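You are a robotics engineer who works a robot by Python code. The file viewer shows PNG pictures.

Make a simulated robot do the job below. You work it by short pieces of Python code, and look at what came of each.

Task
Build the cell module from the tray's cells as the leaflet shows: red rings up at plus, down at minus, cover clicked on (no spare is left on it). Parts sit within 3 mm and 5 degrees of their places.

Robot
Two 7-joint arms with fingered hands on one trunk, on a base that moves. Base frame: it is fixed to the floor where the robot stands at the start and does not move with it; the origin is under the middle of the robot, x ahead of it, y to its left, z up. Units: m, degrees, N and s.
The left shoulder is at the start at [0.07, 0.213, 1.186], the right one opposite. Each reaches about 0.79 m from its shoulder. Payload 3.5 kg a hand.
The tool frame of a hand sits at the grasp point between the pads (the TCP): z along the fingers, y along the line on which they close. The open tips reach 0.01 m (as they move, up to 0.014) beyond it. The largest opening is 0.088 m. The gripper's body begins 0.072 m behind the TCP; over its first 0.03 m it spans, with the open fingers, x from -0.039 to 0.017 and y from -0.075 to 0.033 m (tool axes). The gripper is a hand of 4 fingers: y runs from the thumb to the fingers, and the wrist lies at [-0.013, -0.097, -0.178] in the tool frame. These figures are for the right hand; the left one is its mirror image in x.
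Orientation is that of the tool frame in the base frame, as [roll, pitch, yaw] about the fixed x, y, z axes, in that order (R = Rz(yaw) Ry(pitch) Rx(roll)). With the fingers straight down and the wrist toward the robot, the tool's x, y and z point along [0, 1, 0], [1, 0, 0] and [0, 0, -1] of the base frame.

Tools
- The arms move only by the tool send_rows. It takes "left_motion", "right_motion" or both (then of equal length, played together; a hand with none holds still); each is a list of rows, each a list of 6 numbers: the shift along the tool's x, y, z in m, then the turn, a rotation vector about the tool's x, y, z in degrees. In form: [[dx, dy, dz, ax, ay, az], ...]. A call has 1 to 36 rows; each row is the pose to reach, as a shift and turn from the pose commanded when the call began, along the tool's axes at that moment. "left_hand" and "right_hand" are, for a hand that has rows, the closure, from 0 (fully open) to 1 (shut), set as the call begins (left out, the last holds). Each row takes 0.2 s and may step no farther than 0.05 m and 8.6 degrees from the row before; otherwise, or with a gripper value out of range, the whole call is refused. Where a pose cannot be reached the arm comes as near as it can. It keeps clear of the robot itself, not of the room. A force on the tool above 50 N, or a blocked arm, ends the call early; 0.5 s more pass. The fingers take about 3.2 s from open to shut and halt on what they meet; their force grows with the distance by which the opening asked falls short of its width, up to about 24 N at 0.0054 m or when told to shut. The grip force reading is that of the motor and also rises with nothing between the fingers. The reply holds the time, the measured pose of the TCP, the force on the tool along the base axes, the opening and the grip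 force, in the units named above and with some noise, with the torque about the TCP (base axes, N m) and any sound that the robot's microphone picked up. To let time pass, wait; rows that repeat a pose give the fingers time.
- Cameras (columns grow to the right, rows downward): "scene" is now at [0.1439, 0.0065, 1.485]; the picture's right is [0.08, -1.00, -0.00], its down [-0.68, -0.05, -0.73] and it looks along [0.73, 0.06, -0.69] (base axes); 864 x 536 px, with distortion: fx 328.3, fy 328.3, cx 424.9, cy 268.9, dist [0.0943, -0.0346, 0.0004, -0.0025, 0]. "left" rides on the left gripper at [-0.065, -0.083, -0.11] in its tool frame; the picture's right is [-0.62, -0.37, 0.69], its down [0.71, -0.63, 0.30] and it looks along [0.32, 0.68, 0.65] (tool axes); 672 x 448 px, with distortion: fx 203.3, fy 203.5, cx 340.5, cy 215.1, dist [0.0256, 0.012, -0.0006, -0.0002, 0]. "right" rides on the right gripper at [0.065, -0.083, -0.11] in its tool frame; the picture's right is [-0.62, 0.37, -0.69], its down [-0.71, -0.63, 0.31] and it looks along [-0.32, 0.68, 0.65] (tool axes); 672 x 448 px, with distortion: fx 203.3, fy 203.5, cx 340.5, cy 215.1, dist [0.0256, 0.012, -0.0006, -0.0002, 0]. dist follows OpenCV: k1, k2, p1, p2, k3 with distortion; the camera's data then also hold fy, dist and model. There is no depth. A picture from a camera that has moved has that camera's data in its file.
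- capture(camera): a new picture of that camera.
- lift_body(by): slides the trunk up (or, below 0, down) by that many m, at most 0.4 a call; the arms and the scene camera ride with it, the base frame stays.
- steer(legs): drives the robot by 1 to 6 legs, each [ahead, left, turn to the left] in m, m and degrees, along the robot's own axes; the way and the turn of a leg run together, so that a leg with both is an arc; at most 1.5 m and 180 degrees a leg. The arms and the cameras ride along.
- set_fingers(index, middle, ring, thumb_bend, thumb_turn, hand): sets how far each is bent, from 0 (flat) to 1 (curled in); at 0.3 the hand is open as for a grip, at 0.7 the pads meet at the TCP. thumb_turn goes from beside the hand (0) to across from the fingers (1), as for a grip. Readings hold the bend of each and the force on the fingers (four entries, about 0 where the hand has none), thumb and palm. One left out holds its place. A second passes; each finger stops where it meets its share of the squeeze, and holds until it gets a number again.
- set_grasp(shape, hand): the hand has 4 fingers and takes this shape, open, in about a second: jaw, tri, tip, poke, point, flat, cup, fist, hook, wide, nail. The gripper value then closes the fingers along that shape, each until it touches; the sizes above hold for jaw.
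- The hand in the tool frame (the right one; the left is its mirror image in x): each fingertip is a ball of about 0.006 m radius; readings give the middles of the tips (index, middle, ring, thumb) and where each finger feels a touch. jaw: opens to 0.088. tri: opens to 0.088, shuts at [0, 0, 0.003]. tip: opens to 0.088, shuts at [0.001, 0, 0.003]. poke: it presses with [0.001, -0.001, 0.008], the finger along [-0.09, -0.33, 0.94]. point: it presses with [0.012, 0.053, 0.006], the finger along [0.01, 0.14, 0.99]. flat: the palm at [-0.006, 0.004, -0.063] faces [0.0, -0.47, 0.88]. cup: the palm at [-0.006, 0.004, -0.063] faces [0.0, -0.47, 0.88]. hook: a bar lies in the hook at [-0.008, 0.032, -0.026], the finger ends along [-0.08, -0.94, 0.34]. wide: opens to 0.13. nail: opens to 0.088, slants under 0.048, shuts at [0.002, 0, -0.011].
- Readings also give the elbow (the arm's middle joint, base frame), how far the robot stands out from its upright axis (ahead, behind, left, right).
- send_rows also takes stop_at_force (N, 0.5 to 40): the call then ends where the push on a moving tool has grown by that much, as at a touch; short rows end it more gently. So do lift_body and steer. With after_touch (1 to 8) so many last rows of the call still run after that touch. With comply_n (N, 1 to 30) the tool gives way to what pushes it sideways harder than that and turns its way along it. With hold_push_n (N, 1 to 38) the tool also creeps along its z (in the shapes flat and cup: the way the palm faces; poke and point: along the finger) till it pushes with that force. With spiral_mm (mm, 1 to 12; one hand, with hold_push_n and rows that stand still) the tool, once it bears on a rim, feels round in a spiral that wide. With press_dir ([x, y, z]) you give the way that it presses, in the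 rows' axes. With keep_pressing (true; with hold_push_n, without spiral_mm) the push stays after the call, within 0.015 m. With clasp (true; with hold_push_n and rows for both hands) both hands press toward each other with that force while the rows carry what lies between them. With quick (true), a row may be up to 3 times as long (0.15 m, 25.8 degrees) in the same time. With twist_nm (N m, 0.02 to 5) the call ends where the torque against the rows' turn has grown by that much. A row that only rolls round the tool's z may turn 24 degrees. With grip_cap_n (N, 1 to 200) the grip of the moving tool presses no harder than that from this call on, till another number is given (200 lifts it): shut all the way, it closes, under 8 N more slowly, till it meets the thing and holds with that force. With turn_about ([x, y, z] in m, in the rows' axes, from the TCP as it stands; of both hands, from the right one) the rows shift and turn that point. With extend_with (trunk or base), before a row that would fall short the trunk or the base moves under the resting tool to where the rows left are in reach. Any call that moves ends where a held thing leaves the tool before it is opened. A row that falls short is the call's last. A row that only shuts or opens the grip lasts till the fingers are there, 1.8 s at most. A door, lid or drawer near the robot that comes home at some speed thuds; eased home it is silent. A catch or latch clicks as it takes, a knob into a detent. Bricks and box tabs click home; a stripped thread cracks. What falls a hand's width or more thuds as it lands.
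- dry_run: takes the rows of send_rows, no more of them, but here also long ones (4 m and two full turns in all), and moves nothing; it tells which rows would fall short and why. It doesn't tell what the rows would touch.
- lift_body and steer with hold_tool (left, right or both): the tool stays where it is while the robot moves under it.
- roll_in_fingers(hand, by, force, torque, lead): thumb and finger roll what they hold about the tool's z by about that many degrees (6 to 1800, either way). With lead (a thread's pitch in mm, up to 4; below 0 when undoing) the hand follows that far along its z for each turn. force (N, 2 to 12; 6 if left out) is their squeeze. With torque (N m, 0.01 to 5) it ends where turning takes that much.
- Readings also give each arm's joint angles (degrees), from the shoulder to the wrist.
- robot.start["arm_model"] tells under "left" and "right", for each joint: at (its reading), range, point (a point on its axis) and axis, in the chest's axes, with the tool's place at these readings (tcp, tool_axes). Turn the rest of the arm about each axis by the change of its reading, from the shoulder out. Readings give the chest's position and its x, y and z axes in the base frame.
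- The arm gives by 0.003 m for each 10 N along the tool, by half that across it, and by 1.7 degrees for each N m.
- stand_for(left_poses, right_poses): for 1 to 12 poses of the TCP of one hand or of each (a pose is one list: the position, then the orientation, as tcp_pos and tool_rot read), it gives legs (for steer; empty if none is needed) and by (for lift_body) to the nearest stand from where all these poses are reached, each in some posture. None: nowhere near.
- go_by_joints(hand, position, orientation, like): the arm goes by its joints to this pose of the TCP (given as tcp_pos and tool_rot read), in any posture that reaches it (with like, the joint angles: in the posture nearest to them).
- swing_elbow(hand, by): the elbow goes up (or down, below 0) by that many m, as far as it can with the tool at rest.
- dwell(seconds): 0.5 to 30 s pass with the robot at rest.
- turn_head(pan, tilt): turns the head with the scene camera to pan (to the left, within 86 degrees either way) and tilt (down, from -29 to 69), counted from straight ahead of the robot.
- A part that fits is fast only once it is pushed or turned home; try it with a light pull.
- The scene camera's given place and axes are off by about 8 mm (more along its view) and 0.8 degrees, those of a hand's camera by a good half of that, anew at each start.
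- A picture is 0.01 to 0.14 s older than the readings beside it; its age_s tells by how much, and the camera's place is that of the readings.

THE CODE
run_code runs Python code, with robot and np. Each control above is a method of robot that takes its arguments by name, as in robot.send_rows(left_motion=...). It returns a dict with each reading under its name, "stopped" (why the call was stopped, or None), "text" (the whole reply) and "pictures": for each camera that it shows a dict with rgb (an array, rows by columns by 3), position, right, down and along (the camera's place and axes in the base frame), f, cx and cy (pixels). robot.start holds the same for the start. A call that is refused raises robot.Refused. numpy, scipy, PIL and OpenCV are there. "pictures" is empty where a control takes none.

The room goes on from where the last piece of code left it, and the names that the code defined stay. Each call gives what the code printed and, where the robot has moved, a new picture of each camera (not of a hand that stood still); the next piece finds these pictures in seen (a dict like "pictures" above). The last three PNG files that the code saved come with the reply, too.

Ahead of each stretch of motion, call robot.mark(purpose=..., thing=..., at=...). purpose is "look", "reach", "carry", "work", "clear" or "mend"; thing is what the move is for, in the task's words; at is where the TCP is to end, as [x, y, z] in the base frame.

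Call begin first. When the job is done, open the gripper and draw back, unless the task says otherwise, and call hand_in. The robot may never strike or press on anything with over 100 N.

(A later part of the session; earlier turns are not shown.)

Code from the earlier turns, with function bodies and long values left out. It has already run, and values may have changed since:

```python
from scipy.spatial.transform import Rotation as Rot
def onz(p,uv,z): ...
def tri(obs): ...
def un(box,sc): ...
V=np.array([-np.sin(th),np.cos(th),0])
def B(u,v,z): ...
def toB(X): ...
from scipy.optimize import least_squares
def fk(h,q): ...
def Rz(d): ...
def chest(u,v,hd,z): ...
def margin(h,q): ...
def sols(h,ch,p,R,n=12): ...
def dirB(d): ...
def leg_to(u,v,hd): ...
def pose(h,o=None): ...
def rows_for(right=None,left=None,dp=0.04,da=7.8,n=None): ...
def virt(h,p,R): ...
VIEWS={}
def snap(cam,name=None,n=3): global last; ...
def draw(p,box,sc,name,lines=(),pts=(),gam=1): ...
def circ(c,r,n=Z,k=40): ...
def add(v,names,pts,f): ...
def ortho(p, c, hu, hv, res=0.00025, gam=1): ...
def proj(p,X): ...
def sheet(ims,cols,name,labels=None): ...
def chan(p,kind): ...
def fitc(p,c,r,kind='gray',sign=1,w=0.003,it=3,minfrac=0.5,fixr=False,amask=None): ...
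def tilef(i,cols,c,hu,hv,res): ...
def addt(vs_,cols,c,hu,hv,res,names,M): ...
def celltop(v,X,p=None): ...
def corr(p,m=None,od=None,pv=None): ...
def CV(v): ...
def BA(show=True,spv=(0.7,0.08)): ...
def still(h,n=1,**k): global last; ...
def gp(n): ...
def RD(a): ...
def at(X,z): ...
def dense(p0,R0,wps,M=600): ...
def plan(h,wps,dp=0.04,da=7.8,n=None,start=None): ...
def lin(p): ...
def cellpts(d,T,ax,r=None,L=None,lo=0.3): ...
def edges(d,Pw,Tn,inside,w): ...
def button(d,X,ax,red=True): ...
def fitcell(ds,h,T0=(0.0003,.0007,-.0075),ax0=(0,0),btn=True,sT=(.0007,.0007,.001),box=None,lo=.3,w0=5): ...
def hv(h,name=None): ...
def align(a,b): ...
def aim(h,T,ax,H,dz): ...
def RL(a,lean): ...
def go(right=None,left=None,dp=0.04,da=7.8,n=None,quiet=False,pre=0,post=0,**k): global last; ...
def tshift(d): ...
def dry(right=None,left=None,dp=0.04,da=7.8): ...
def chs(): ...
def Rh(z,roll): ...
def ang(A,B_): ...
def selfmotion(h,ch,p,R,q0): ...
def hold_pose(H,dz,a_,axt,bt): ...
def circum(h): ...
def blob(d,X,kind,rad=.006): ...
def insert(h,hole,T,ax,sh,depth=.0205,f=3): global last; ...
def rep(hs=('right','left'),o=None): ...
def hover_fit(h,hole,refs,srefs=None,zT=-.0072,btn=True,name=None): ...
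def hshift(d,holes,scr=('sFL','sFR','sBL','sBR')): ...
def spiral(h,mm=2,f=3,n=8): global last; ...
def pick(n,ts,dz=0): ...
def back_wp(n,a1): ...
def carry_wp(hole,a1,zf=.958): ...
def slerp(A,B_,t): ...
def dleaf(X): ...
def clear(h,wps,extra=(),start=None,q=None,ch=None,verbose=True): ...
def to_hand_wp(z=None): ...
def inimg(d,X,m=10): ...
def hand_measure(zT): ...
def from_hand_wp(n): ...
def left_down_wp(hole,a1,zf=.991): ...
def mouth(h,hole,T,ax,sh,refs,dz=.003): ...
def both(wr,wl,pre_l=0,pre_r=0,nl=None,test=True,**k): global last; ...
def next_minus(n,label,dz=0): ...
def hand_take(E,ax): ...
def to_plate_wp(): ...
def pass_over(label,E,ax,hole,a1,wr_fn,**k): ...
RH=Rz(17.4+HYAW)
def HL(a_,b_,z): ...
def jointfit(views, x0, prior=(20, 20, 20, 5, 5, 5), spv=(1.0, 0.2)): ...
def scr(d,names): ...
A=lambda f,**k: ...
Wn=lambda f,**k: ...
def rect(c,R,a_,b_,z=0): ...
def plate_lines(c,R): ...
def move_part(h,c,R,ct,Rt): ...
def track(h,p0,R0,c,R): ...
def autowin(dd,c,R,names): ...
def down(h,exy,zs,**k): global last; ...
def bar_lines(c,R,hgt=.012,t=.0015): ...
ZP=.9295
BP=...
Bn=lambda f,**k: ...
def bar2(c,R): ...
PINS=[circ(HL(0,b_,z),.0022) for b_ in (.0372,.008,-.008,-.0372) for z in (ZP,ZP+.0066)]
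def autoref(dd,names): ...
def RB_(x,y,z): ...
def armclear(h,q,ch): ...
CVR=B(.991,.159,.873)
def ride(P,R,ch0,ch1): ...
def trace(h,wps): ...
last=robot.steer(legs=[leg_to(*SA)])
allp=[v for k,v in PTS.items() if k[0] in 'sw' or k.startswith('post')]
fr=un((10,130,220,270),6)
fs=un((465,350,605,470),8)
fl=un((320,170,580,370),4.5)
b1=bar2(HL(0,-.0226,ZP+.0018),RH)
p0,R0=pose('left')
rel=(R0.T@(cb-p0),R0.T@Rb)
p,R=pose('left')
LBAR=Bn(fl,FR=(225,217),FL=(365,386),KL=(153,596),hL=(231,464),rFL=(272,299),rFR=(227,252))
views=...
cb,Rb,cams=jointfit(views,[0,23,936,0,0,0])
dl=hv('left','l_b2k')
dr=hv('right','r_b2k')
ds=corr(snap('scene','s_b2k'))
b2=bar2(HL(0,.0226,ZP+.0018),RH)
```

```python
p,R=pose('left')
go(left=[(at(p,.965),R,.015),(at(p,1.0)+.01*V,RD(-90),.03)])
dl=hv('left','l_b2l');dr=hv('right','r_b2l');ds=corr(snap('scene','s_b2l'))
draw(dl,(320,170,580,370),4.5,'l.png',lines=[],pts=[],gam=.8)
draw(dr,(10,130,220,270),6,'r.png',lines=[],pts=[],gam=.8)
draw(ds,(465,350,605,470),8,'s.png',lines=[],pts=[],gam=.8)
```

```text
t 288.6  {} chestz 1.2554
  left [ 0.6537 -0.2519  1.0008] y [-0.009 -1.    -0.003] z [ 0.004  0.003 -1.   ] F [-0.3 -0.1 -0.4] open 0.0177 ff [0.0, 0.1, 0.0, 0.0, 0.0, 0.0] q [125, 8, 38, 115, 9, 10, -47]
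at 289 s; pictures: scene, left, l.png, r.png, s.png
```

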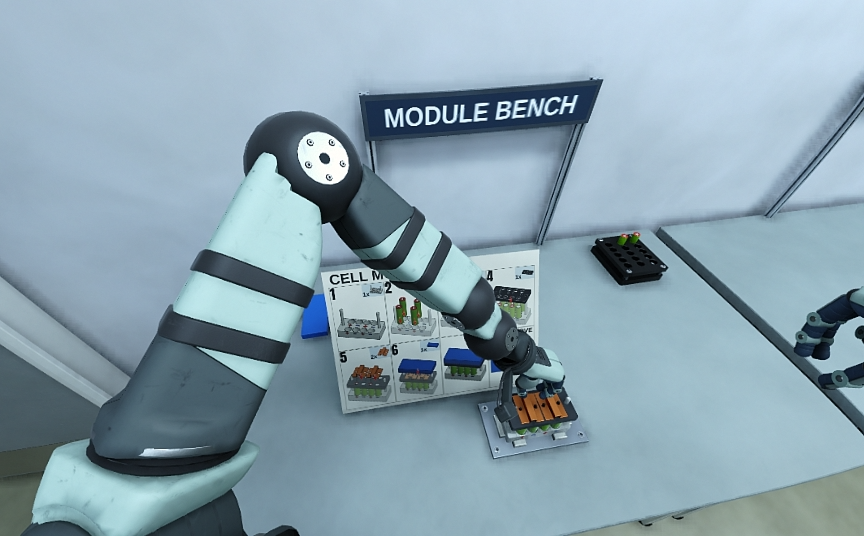

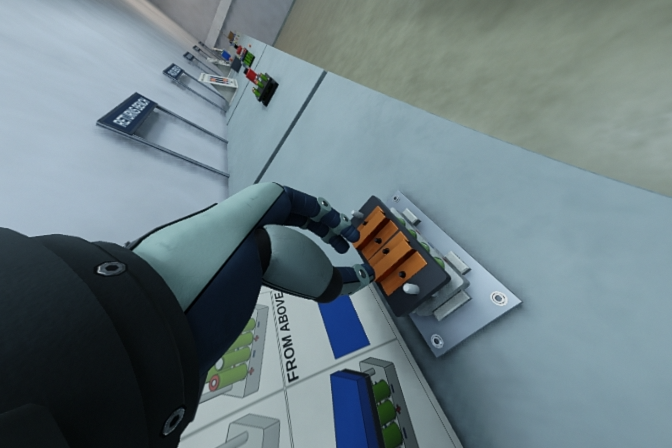

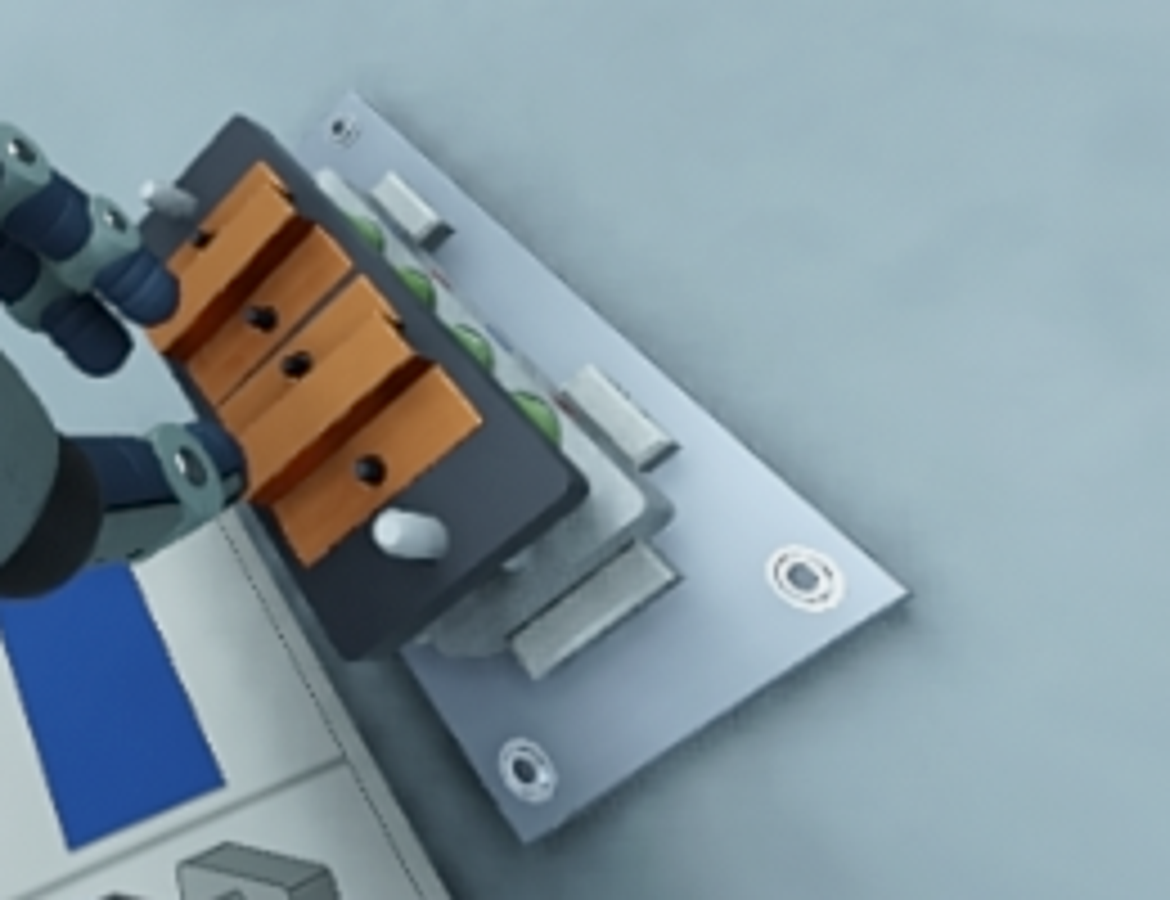

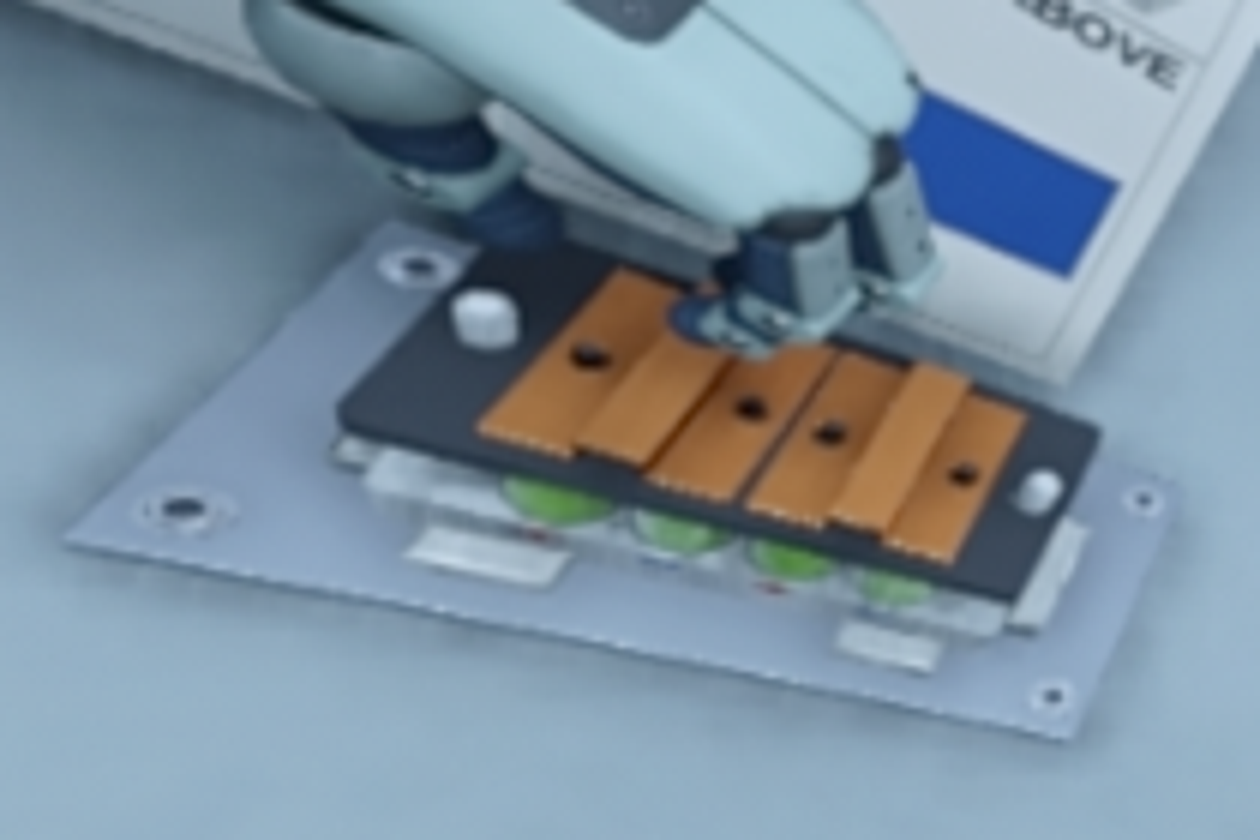

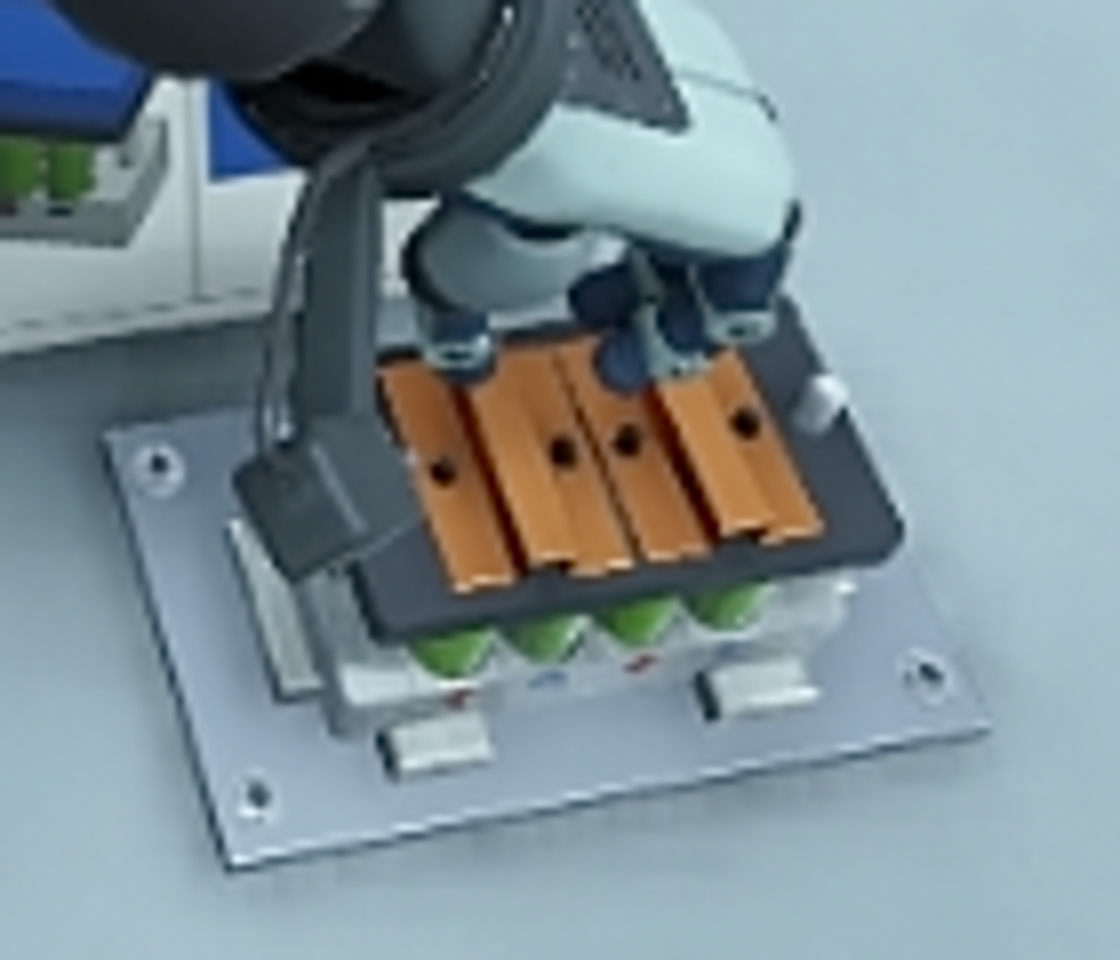

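```python
rl=A(fl,sFL=(803,577),sBL=(525,769),sFR=(341,129));rr=scr(dr,['sFL','sFR','sBR','sBL']);rs=scr(ds,['sFL','sFR','sBL'])
views=[(dl,rl,Bn(fl,FR=(362,273),FL=(483,421),KL=(307,570),hL=(370,471),hR=(297,364),rFL=(415,354),KR=(218,410))),
(dr,rr,Bn(fr,FL=(476,431),FR=(735,501),rFL=(575,444),rFR=(645,462),KL=(620,267))),
(ds,rs,Bn(fs,FL=(455,590),FR=(636,566),rFL=(529,562),rFR=(580,556),KL=(381,372)))]
cb,Rb,cams=jointfit(views,[0,23,932,0,0,0])
views=[(dl,rl,Bn(fl,FR=(262,160),FL=(354,265),KL=(215,405),hL=(262,320),rFL=(299,213))),
(dr,rr,Bn(fr,FL=(746,508),FR=(954,563),rFL=(832,517),rFR=(886,529),KR=(1027,414))),
(ds,rs,Bn(fs,FL=(648,560),FR=(825,528),rFL=(720,528),rFR=(770,521)))]
cb,Rb,cams=jointfit(views,[0,-23,932,0,0,0])
for n,o in (('postL',[(cams[0],fl(392,530)),(cams[1],fr(482,308))]),('postR',[(cams[0],fl(153,193)),(cams[1],fr(1045,485)),(cams[2],fs(831,391))])):
    t=tri([(c,np.array(u)) for c,u in o]);print(n,t if not isinstance(t,tuple) else (RH.T@(t[0]-HL(0,0,0))*1e3,t[1]))
draw(VIEWS['s_now'],(365,335,560,430),8,'lf.png',gam=.7)
```

```text
part [  0.36  23.08 931.34  -1.1   -1.58  -1.58] sd [0.31 0.28 0.75 0.71 0.72 0.25]
  cam [ 0.64 -1.01  0.34 -0.01  0.05 -0.02] refs [-0.   0.2  0.1  0.1 -0.1 -0. ] pts [-0.1  0.5  0.2  0.  -0.1 -1.2  0.8 -0.2  0.6  0.2 -0.5 -0.3 -0.6  0.1]
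  cam [ 0.36  0.41 -0.05 -0.01  0.23 -0.22] refs [ 0.5  0.2  0.3  0.2  0.3  0.3 -7.1 -2.5] pts [ 0.6 -0.2 -0.8 -0.1 -0.2 -0.3  0.   0.1 -0.1  0.7]
  cam [-0.1  -0.16  0.12 -0.05 -0.03  0.02] refs [ 0.  -0.  -0.   0.3  0.1  0.3] pts [-0.1  0.  -0.2 -0.3  0.1  0.1  0.1 -0.1 -0.1 -0.3]
part [  0.15 -21.25 930.78  -1.42  -1.45   0.32] sd [0.31 0.37 0.76 0.9  0.77 0.39]
  cam [ 0.5  -0.4   0.17  0.07  0.05 -0.12] refs [-0.   0.1  0.1 -0.1 -0.  -0. ] pts [-0.2  0.2  0.3  0.2 -0.1 -0.   1.5 -0.1 -0.8 -0.3]
  cam [ 0.99  0.36 -0.04 -0.03  0.2  -0.18] refs [ 0.4  0.4  0.2  0.3  0.2  0.4 -7.3 -2.4] pts [ 0.4 -0.1 -0.3 -0.4 -0.5 -0.3  0.1  0.3  0.3  0.2]
  cam [ 0.11  0.25  0.09 -0.04 -0.01  0.08] refs [-0.  -0.3 -0.1 -0.   0.1  0.2] pts [-0.2  0.  -0.3 -0.1  0.3  0.3  0.3 -0. ]
postL (array([  0.5581,  53.7523, 943.9805]), [array([ 0.1, -0. ]), array([ 0.1, -0. ])])
postR (array([  0.6261, -52.8286, 942.7549]), [array([ 0.2, -0.4]), array([0. , 0.2]), array([-0.4, -0.5])])
at 289 s; pictures: lf.png
```

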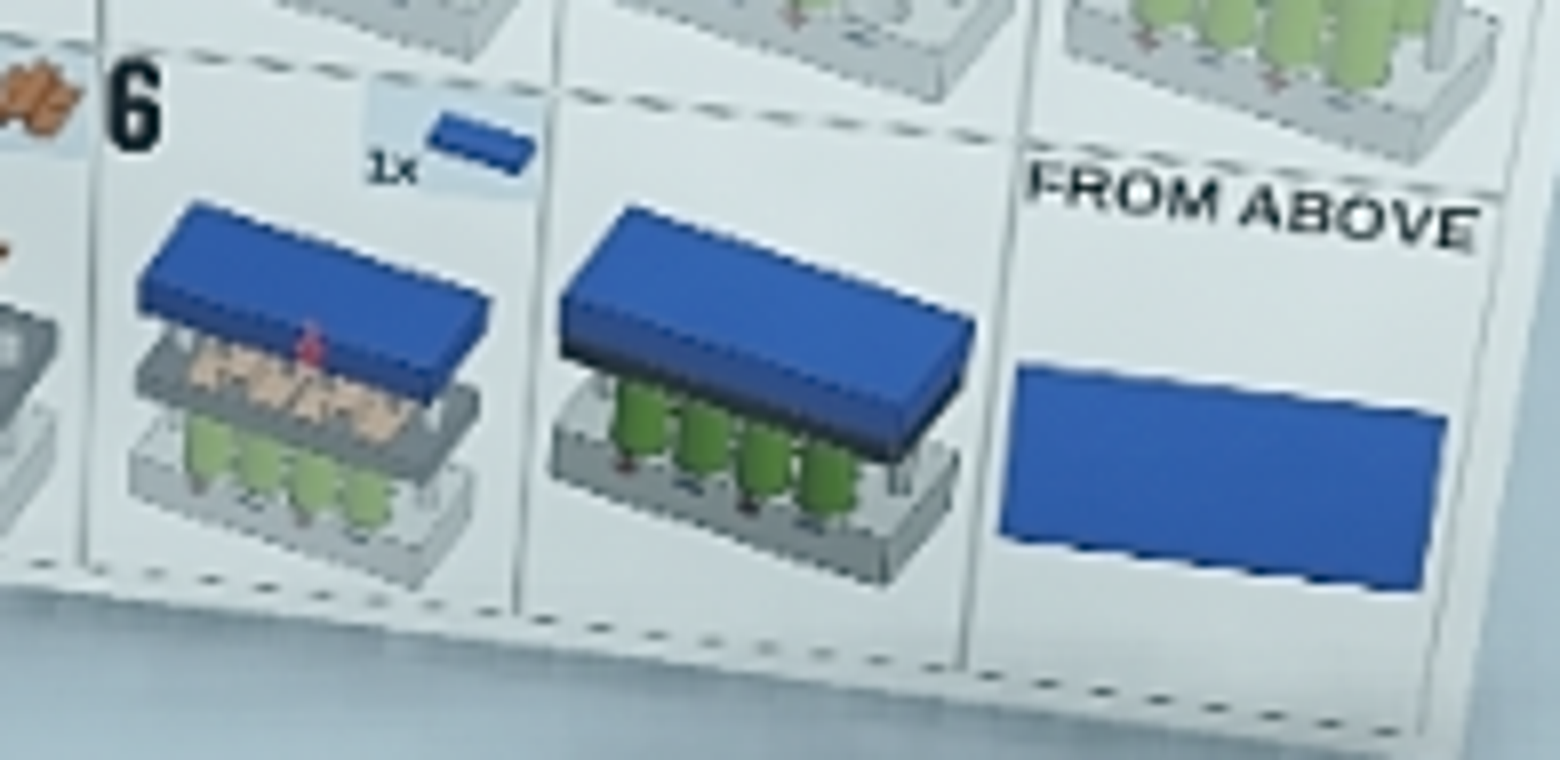

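```python
EXO=[((0,.05,0),.012),((0,-.05,0),.012),((0,.05,-.03),.015)]
wp=[(B(.74,-.17,1.13),RD(-75)),(B(.875,.0,1.185),RD(-70)),(B(.975,.15,1.10),RD(-85)),(at(CVR,.96),RD(-90))]
dry(left=wp);clear('left',wp,extra=EXO);trace('left',wp)
```

```text
[21] ['every row is in reach']
  clear of leaflet left (np.float64(0.05), 'hand6', 12) q [ 109.   62.   27.   56.   16.  -58. -118.]
0 [ 0.661 -0.246  1.017] [128.  10.  38. 115.  10.   8. -45.] 0.0 arm 0.197 tcp 0.139 cam 0.253 elb [0.7  0.04 1.42]
1 [ 0.677 -0.233  1.049] [133.  14.  38. 118.  13.   5. -42.] 0.0 arm 0.203 tcp 0.141 cam 0.259 elb [0.7  0.07 1.44]
2 [ 0.695 -0.216  1.079] [139.  17.  37. 119.  15.   2. -39.] 0.0 arm 0.206 tcp 0.141 cam 0.263 elb [0.69 0.1  1.46]
3 [ 0.714 -0.197  1.106] [144.  22.  36. 120.  17.  -2. -38.] 0.0 arm 0.207 tcp 0.137 cam 0.263 elb [0.68 0.13 1.47]
4 [ 0.736 -0.174  1.127] [148.  26.  33. 121.  18.  -6. -40.] 0.0 arm 0.206 tcp 0.129 cam 0.257 elb [0.68 0.16 1.47]
5 [ 0.76  -0.148  1.143] [152.  31.  30. 120.  19. -10. -43.] 0.0 arm 0.204 tcp 0.117 cam 0.246 elb [0.68 0.19 1.47]
6 [ 0.783 -0.121  1.156] [156.  35.  26. 119.  21. -14. -47.] 0.0 arm 0.202 tcp 0.103 cam 0.237 elb [0.67 0.22 1.47]
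7 [ 0.806 -0.092  1.167] [160.  39.  22. 117.  22. -18. -52.] 0.0 arm 0.202 tcp 0.089 cam 0.228 elb [0.67 0.24 1.47]
8 [ 0.829 -0.062  1.176] [162.  45.  21. 115.  27. -22. -58.] 0.0 arm 0.203 tcp 0.078 cam 0.22 elb [0.67 0.27 1.45]
9 [ 0.851 -0.032  1.182] [161.  53.  26. 111.  38. -24. -66.] 0.0001 arm 0.204 tcp 0.072 cam 0.212 elb [0.68 0.3  1.42]
10 [ 0.874 -0.002  1.185] [162.  58.  27. 106.  44. -27. -74.] 0.0 arm 0.203 tcp 0.069 cam 0.202 elb [0.68 0.31 1.41]
11 [0.895 0.03  1.181] [162.  62.  26. 101.  48. -30. -83.] 0.0 arm 0.199 tcp 0.067 cam 0.189 elb [0.68 0.32 1.39]
12 [0.915 0.061 1.171] [162.  63.  23.  94.  49. -35. -93.] 0.0001 arm 0.195 tcp 0.066 cam 0.175 elb [0.69 0.33 1.38]
13 [0.934 0.091 1.157] [ 160.   64.   19.   88.   48.  -40. -102.] 0.0001 arm 0.194 tcp 0.069 cam 0.167 elb [0.69 0.33 1.38]
14 [0.952 0.12  1.139] [ 156.   63.   16.   80.   46.  -47. -111.] 0.0001 arm 0.197 tcp 0.082 cam 0.166 elb [0.7  0.32 1.37]
15 [0.969 0.144 1.115] [ 149.   62.   14.   72.   41.  -54. -117.] 0.0001 arm 0.201 tcp 0.104 cam 0.169 elb [0.71 0.31 1.37]
16 [0.98  0.153 1.08 ] [ 140.   62.   15.   67.   35.  -57. -120.] 0.0001 arm 0.194 tcp 0.124 cam 0.162 elb [0.72 0.3  1.35]
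17 [0.986 0.156 1.042] [ 131.   62.   18.   63.   29.  -58. -120.] 0.0001 arm 0.185 tcp 0.145 cam 0.156 elb [0.73 0.29 1.33]
18 [0.99  0.158 1.004] [ 121.   63.   22.   60.   23.  -58. -119.] 0.0001 arm 0.181 tcp 0.166 cam 0.156 elb [0.74 0.29 1.31]
19 [0.991 0.159 0.975] [ 114.   62.   25.   57.   18.  -58. -118.] 0.0 arm 0.181 tcp 0.147 cam 0.161 elb [0.75 0.28 1.29]
20 [0.991 0.159 0.96 ] [ 109.   62.   27.   56.   16.  -58. -118.] 0.0 arm 0.183 tcp 0.135 cam 0.164 elb [0.75 0.28 1.28]
at 289 s; pictures: scene
```

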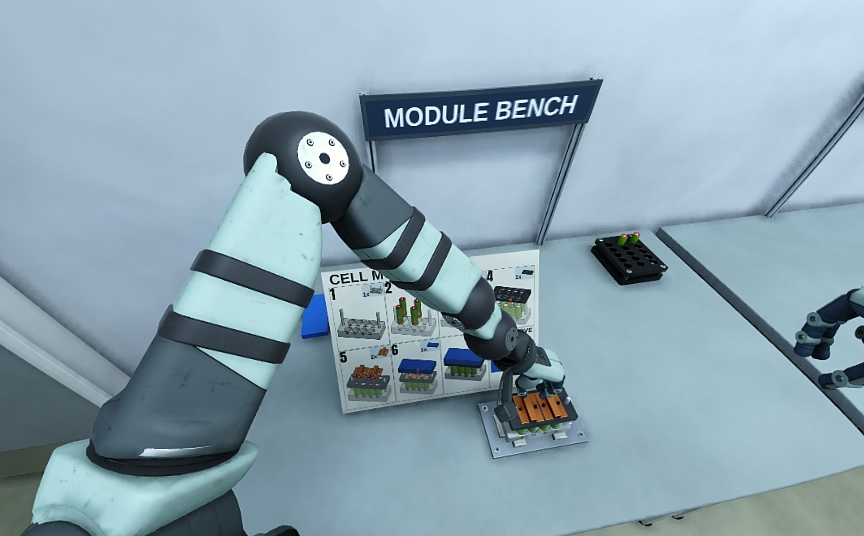

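```python
RX=lambda a:Rot.from_euler('x',a,degrees=True).as_matrix()
robot.mark(purpose='reach',thing='cover',at=[float(x) for x in at(CVR,.865)])
wp=[(B(.75,-.17,1.13),RD(-72)@RX(-8)),(B(.88,.0,1.185),RD(-65)@RX(-14)),(B(.975,.15,1.10),RD(-85)@RX(-5)),(at(CVR,.95),RD(-90))]
assert dry(left=wp) and clear('left',wp,extra=EXO)>.04
go(left=wp,left_hand=.12)
dl=hv('left','l_cv1');ds=corr(snap('scene','s_cv1'))
def cover_lines(c,R,L=.061,W=.0295,H=.022):
    # c: middle of top face; R: x across, y along
    out=[rect(c,R,W,L,0),rect(c,R,W,L,-H)]
    for sa in (1,-1):
        for sb in (1,-1):out.append(np.array([c+R@np.array([sa*W,sb*L,-H*t]) for t in np.linspace(0,1,4)]))
    return out
Rc_=Rz(17.4-90)
draw(dl,(300,170,530,380),5,'l.png',lines=cover_lines(CVR,Rc_),gam=.8)
draw(ds,(280,275,360,355),10,'s.png',lines=cover_lines(CVR,Rc_),gam=.8)
```

```text
[21] ['every row is in reach']
  clear of leaflet left (np.float64(0.041), 'hand6', 11) q [ 104.   63.   35.   54.   22.  -57. -123.]
t 293.9  {} chestz 1.2546
  left [0.9899 0.1599 0.9483] y [ 0.005 -1.     0.007] z [-0.005 -0.007 -1.   ] F [ 0.   0.  -0.4] open 0.0787 ff [0.0, 0.0, 0.1, 0.0, 0.0, 0.0] q [104, 64, 37, 55, 25, -56, -126]
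at 294 s; pictures: scene, left, l.png, s.png
```

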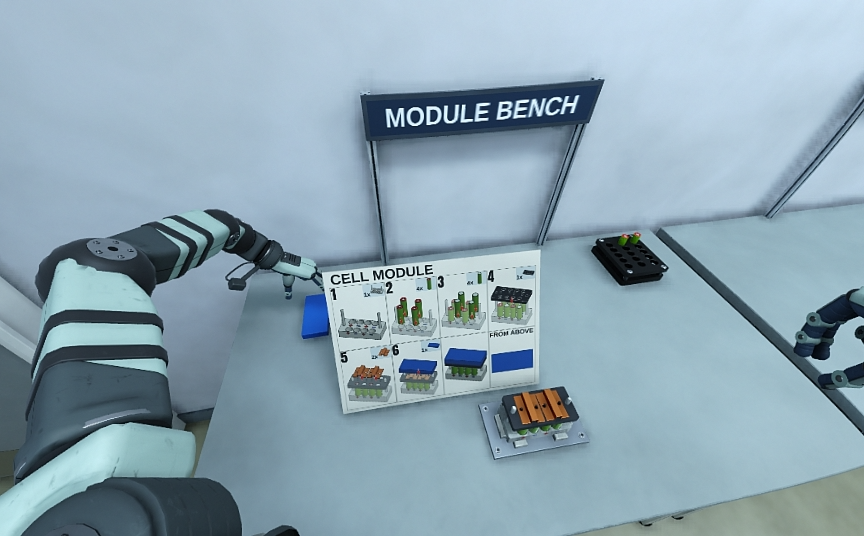

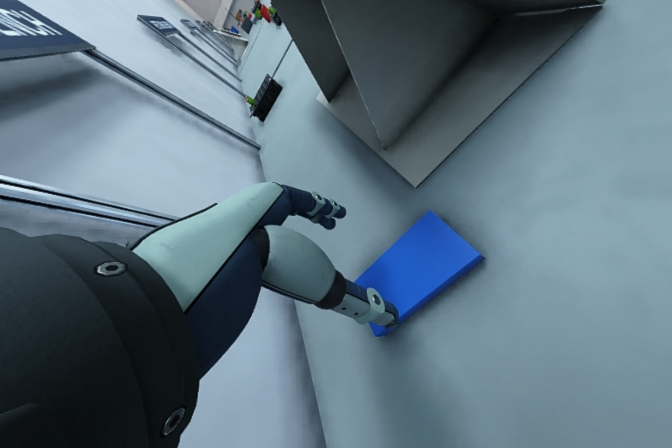

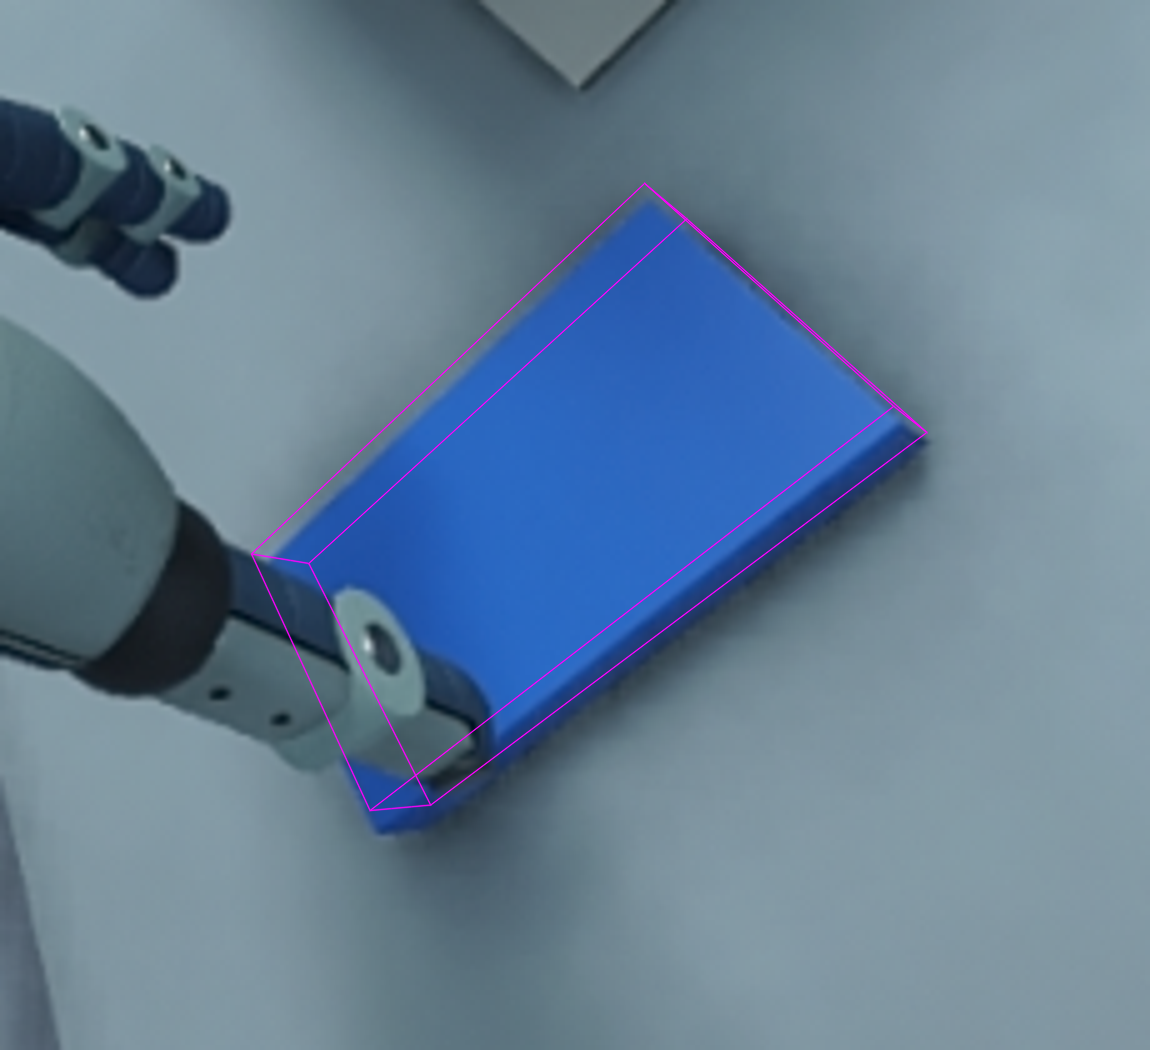

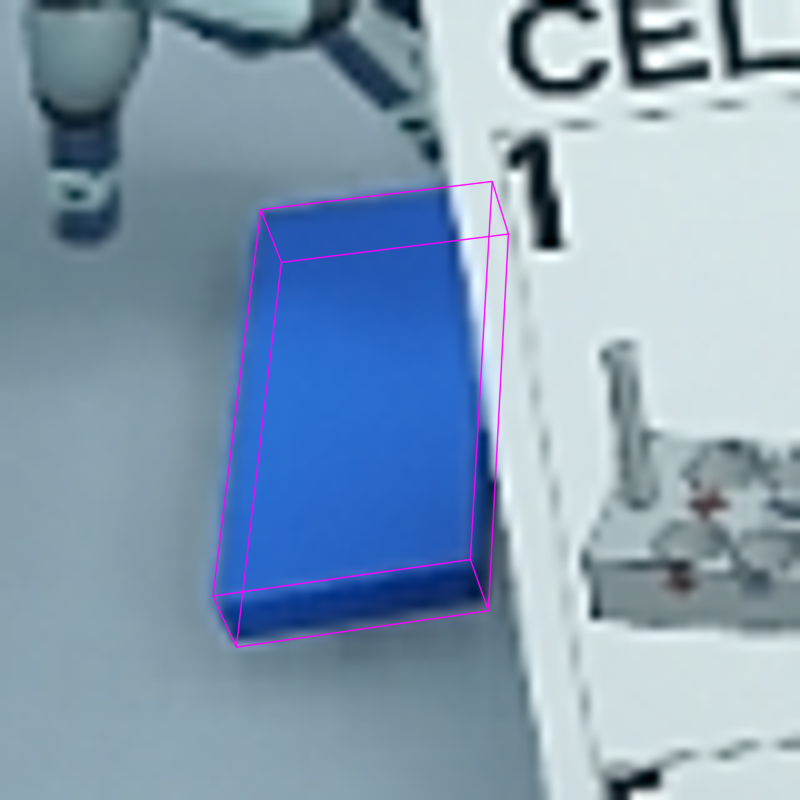

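```python
f1=un((300,170,530,380),5);f2=un((280,275,360,355),10)
# corners: (su,sv,bottom)
o1=[((-1,-1,0),f1(651,198)),((-1,1,0),f1(898,416)),((-1,1,1),f1(930,440)),((1,1,0),f1(379,836)),((1,1,1),f1(433,826))]
o2=[((-1,1,0),f2(213,600)),((-1,1,1),f2(234,643)),((1,1,0),f2(259,210)),((-1,-1,0),f2(466,563)),((-1,-1,1),f2(483,606))]
e1=[(((-1,-1,0),(1,-1,0)),f1(275,557))]
def cpt(x,s): return B(x[0]*1e-3,x[1]*1e-3,.85)+Rz(17.4+x[2])@np.array([s[0]*x[3]*5e-4,s[1]*x[4]*5e-4,(1-s[2])*x[5]*1e-3])
def res(x):
    c1=corr(dl,x[6:12]);c2=corr(ds,x[12:18]);r=[x[6:18]/np.tile(np.repeat([1.2,.2],3),2)]
    r+=[(proj(c1,cpt(x,s))[0]-uv)/.3 for s,uv in o1]+[(proj(c2,cpt(x,s))[0]-uv)/.3 for s,uv in o2]
    for (sa,sb),uv in e1:
        a,b=proj(c1,cpt(x,sa))[0],proj(c1,cpt(x,sb))[0];t=(b-a)/np.linalg.norm(b-a);r.append([(t[0]*(uv[1]-a[1])-t[1]*(uv[0]-a[0]))/.3])
    return np.concatenate(r)
o=least_squares(res,np.r_[991,159,0,122,59,22,np.zeros(12)]);print(np.round(o.x,2),np.round(np.sqrt(np.diag(np.linalg.inv(o.jac.T@o.jac)))[:6],2),np.round(o.fun[12:]*.3,1))
print(toB(onz(dl,np.array([416,187.5]),.853)))
print(last['left_fingertips'])
```

```text
[992.91 161.66   0.89 123.67  58.26  19.98   0.32   0.26   0.29   0.07   0.06   0.13   0.09  -0.    -0.09   0.02  -0.08  -0.12] [1.43 1.35 0.2  0.65 0.4  0.53] [-0.4  0.1  0.4  0.1 -0.  -0.1 -0.3 -0.5 -0.1  0.1  0.1 -0.1  0.1  0.2 -0.3 -0.   0.1 -0.2  0.1  0.1  0.4]
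[0.9241 0.088  0.853 ]
[[-0.0073, 0.0451, 0.0036], [0.0071, 0.044, 0.003], [0.021, -0.0064, -0.0471], [0.0001, -0.0447, 0.0029]]
at 294 s; pictures: none, as the robot has not moved
```

```python
CVR=B(.9927,.1615,.870);Rg=RD(-89.1)
go(left=[(at(CVR,.888),Rg,.03),(at(CVR,.8635),Rg,.012)])
assert not last['stopped']
dl=hv('left','l_cv2');draw(dl,(260,140,530,400),4,'l0.png',lines=cover_lines(CVR,Rz(17.4-89.1),H=.02,W=.029),gam=.8)
assert np.linalg.norm(last['left_wrist_force'])<4
still('left',1,left_hand=1.0,grip_cap_n=22)
dl=hv('left','l_cv3');draw(dl,(260,140,530,400),4,'l.png',lines=cover_lines(CVR,Rz(17.4-89.1),H=.02,W=.029),gam=.8)
```

```text
t 295.4  {} chestz 1.2546
  left [0.9938 0.1628 0.8626] y [ 0.014 -1.    -0.002] z [ 0.002  0.002 -1.   ] F [-0.4  0.  -0.3] open 0.0787 ff [0.1, 0.1, 0.1, 0.1, 0.1, 0.0] q [79, 58, 48, 41, 9, -58, -119]
t 297.7  {'left_mean force': [0.19, 0.02, -0.21], 'left_touch': [[-0.0068, 0.0269, 0.0033], [0.008, 0.0264, 0.0026], None, [-0.0003, -0.032, 0.0033]], 'right_mean force': [0.05, -0.01, 0.01]} chestz 1.2546
  left [0.9939 0.1628 0.8628] y [ 0.014 -1.    -0.002] z [ 0.002  0.002 -1.   ] F [-0.2  0.7 -0.2] open 0.0553 ff [10.8, 9.1, 0.0, 0.0, 19.9, 0.1] q [79, 58, 48, 41, 9, -58, -119]
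    tips [[-0.007, 0.0304, 0.003], [0.0085, 0.03, 0.0031], [0.0206, -0.0056, -0.051], [-0.0005, -0.0358, 0.0038]]
at 298 s; pictures: scene, left, l0.png, l.png
```

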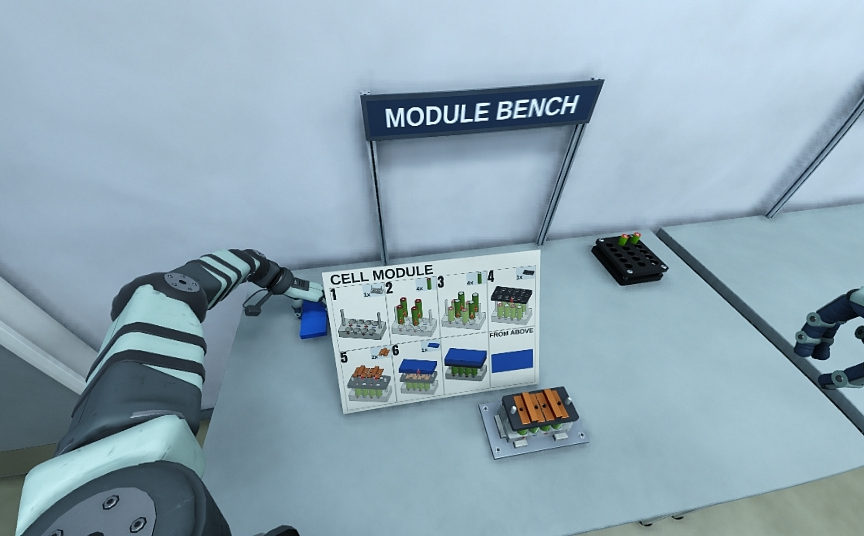

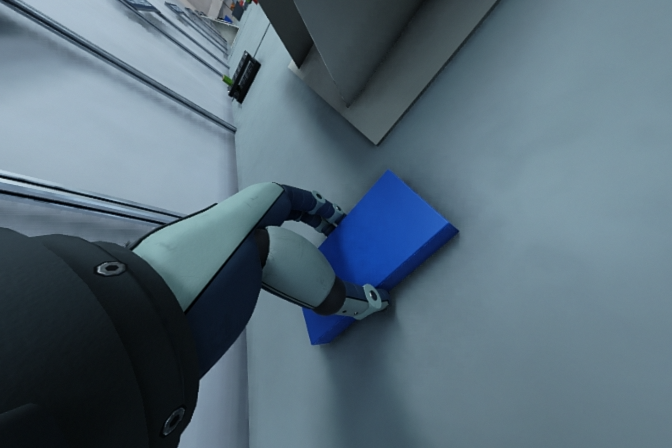

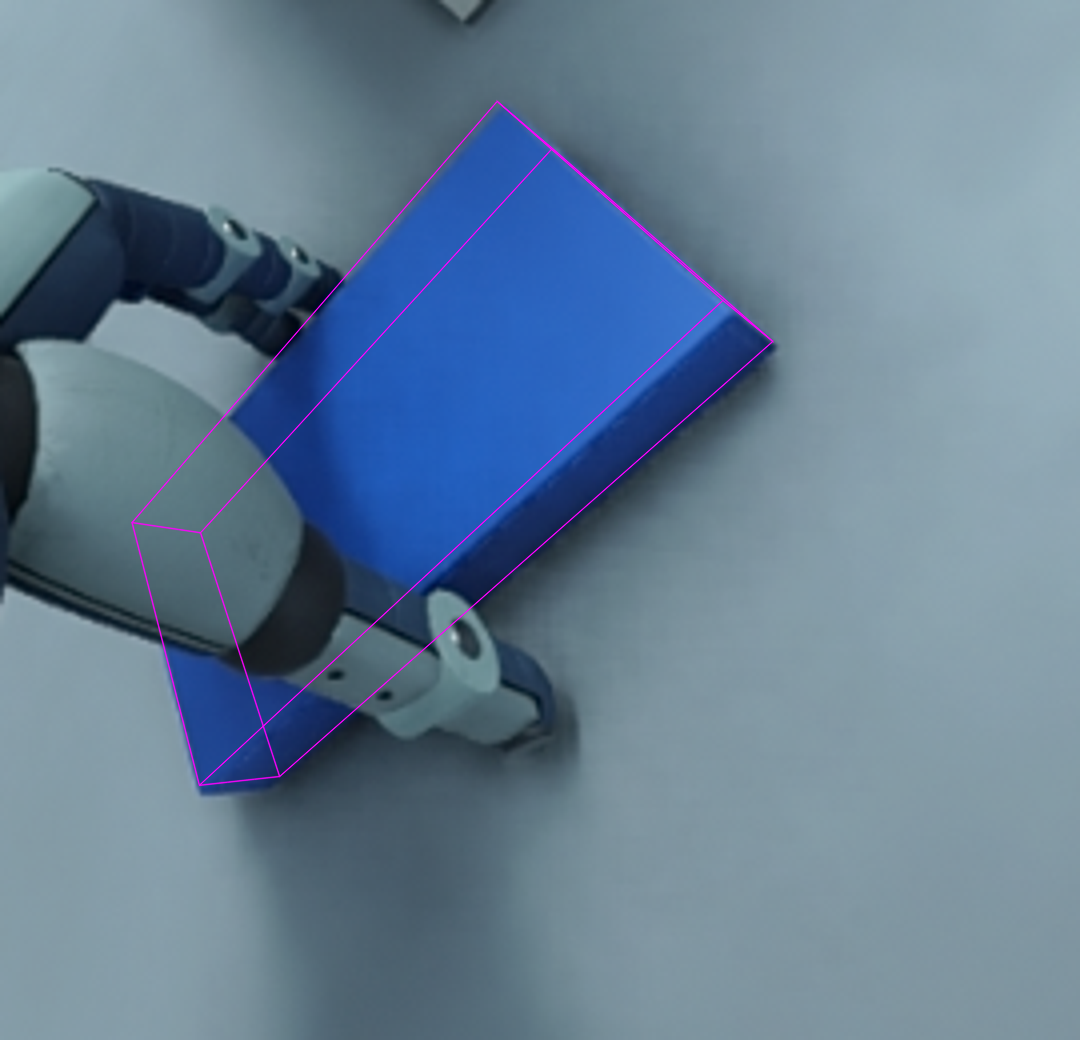

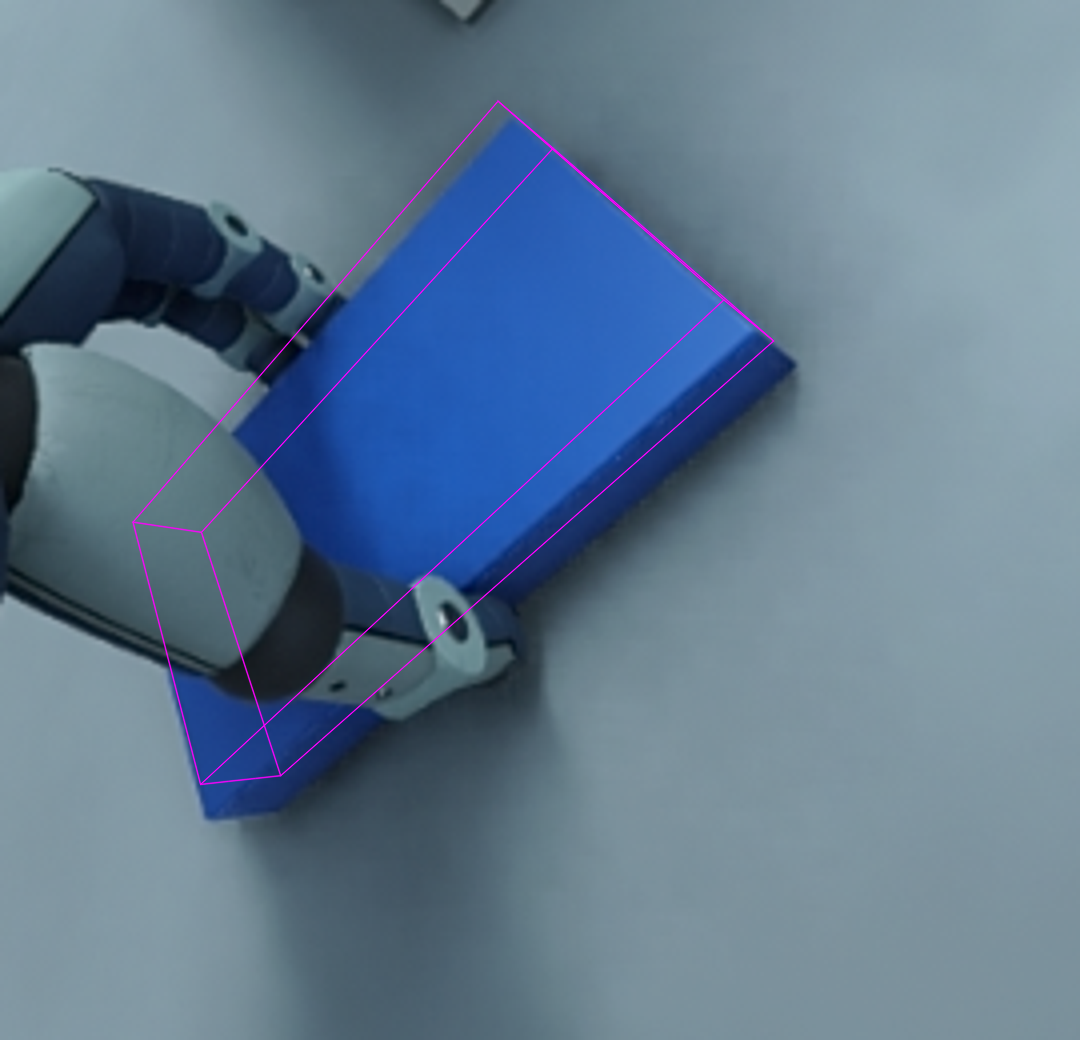

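```python
res=[]
for z in (1.255,):
  for u in (.10,.15,.20):
    for v in (-.35,-.25,-.15,-.05):
      for hd in (10,-5,-20,-35):
        ch=chest(u,v,hd,z);row=[]
        for h,P_,R_ in (('left',HL(0,0,.942),RD(0)),('left',HL(0,0,1.05),RD(0)),('right',HL(0,-.053,.96),RD(70)),('right',HL(-.03,-.17,.93),RD(45))):
            ss=sols(h,ch,P_,R_,4)
            if not ss: row=None;break
            row.append(round(margin(h,ss[0])))
        if row: res.append((min(row),(u,v,hd,z),row))
res.sort(key=lambda r:-r[0])
for r in res[:25]:print(r)
```

```text
(26, (0.1, -0.35, -5, 1.255), [37, 36, 26, 45])
(25, (0.15, -0.35, 10, 1.255), [26, 26, 42, 25])
(25, (0.15, -0.35, -5, 1.255), [32, 25, 31, 38])
(21, (0.1, -0.25, -5, 1.255), [21, 24, 45, 51])
(21, (0.1, -0.15, -20, 1.255), [22, 21, 25, 43])
(20, (0.1, -0.35, 10, 1.255), [20, 23, 48, 37])
(20, (0.15, -0.25, -5, 1.255), [20, 23, 48, 39])
(17, (0.15, -0.25, -20, 1.255), [23, 17, 25, 50])
(17, (0.15, -0.15, -20, 1.255), [20, 17, 34, 51])
(17, (0.2, -0.25, -5, 1.255), [17, 21, 39, 28])
(16, (0.2, -0.35, -5, 1.255), [22, 16, 41, 26])
(15, (0.1, -0.25, -20, 1.255), [28, 21, 15, 35])
(15, (0.2, -0.35, 10, 1.255), [22, 27, 31, 15])
(15, (0.2, -0.15, -20, 1.255), [15, 16, 41, 47])
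(14, (0.2, -0.25, -20, 1.255), [22, 14, 31, 40])
(14, (0.2, -0.05, -35, 1.255), [15, 14, 25, 45])
(13, (0.15, -0.05, -35, 1.255), [18, 20, 13, 30])
(13, (0.2, -0.15, -35, 1.255), [13, 18, 22, 37])
(9, (0.15, -0.35, -20, 1.255), [20, 13, 9, 30])
(9, (0.15, -0.15, -35, 1.255), [17, 12, 9, 32])
(8, (0.15, -0.25, 10, 1.255), [12, 8, 38, 28])
(8, (0.2, -0.25, 10, 1.255), [21, 8, 26, 18])
(6, (0.2, -0.05, -20, 1.255), [12, 6, 51, 61])
(5, (0.1, -0.15, -5, 1.255), [5, 7, 50, 59])
(5, (0.15, -0.15, -5, 1.255), [5, 6, 53, 46])
at 298 s; pictures: none, as the robot has not moved
```

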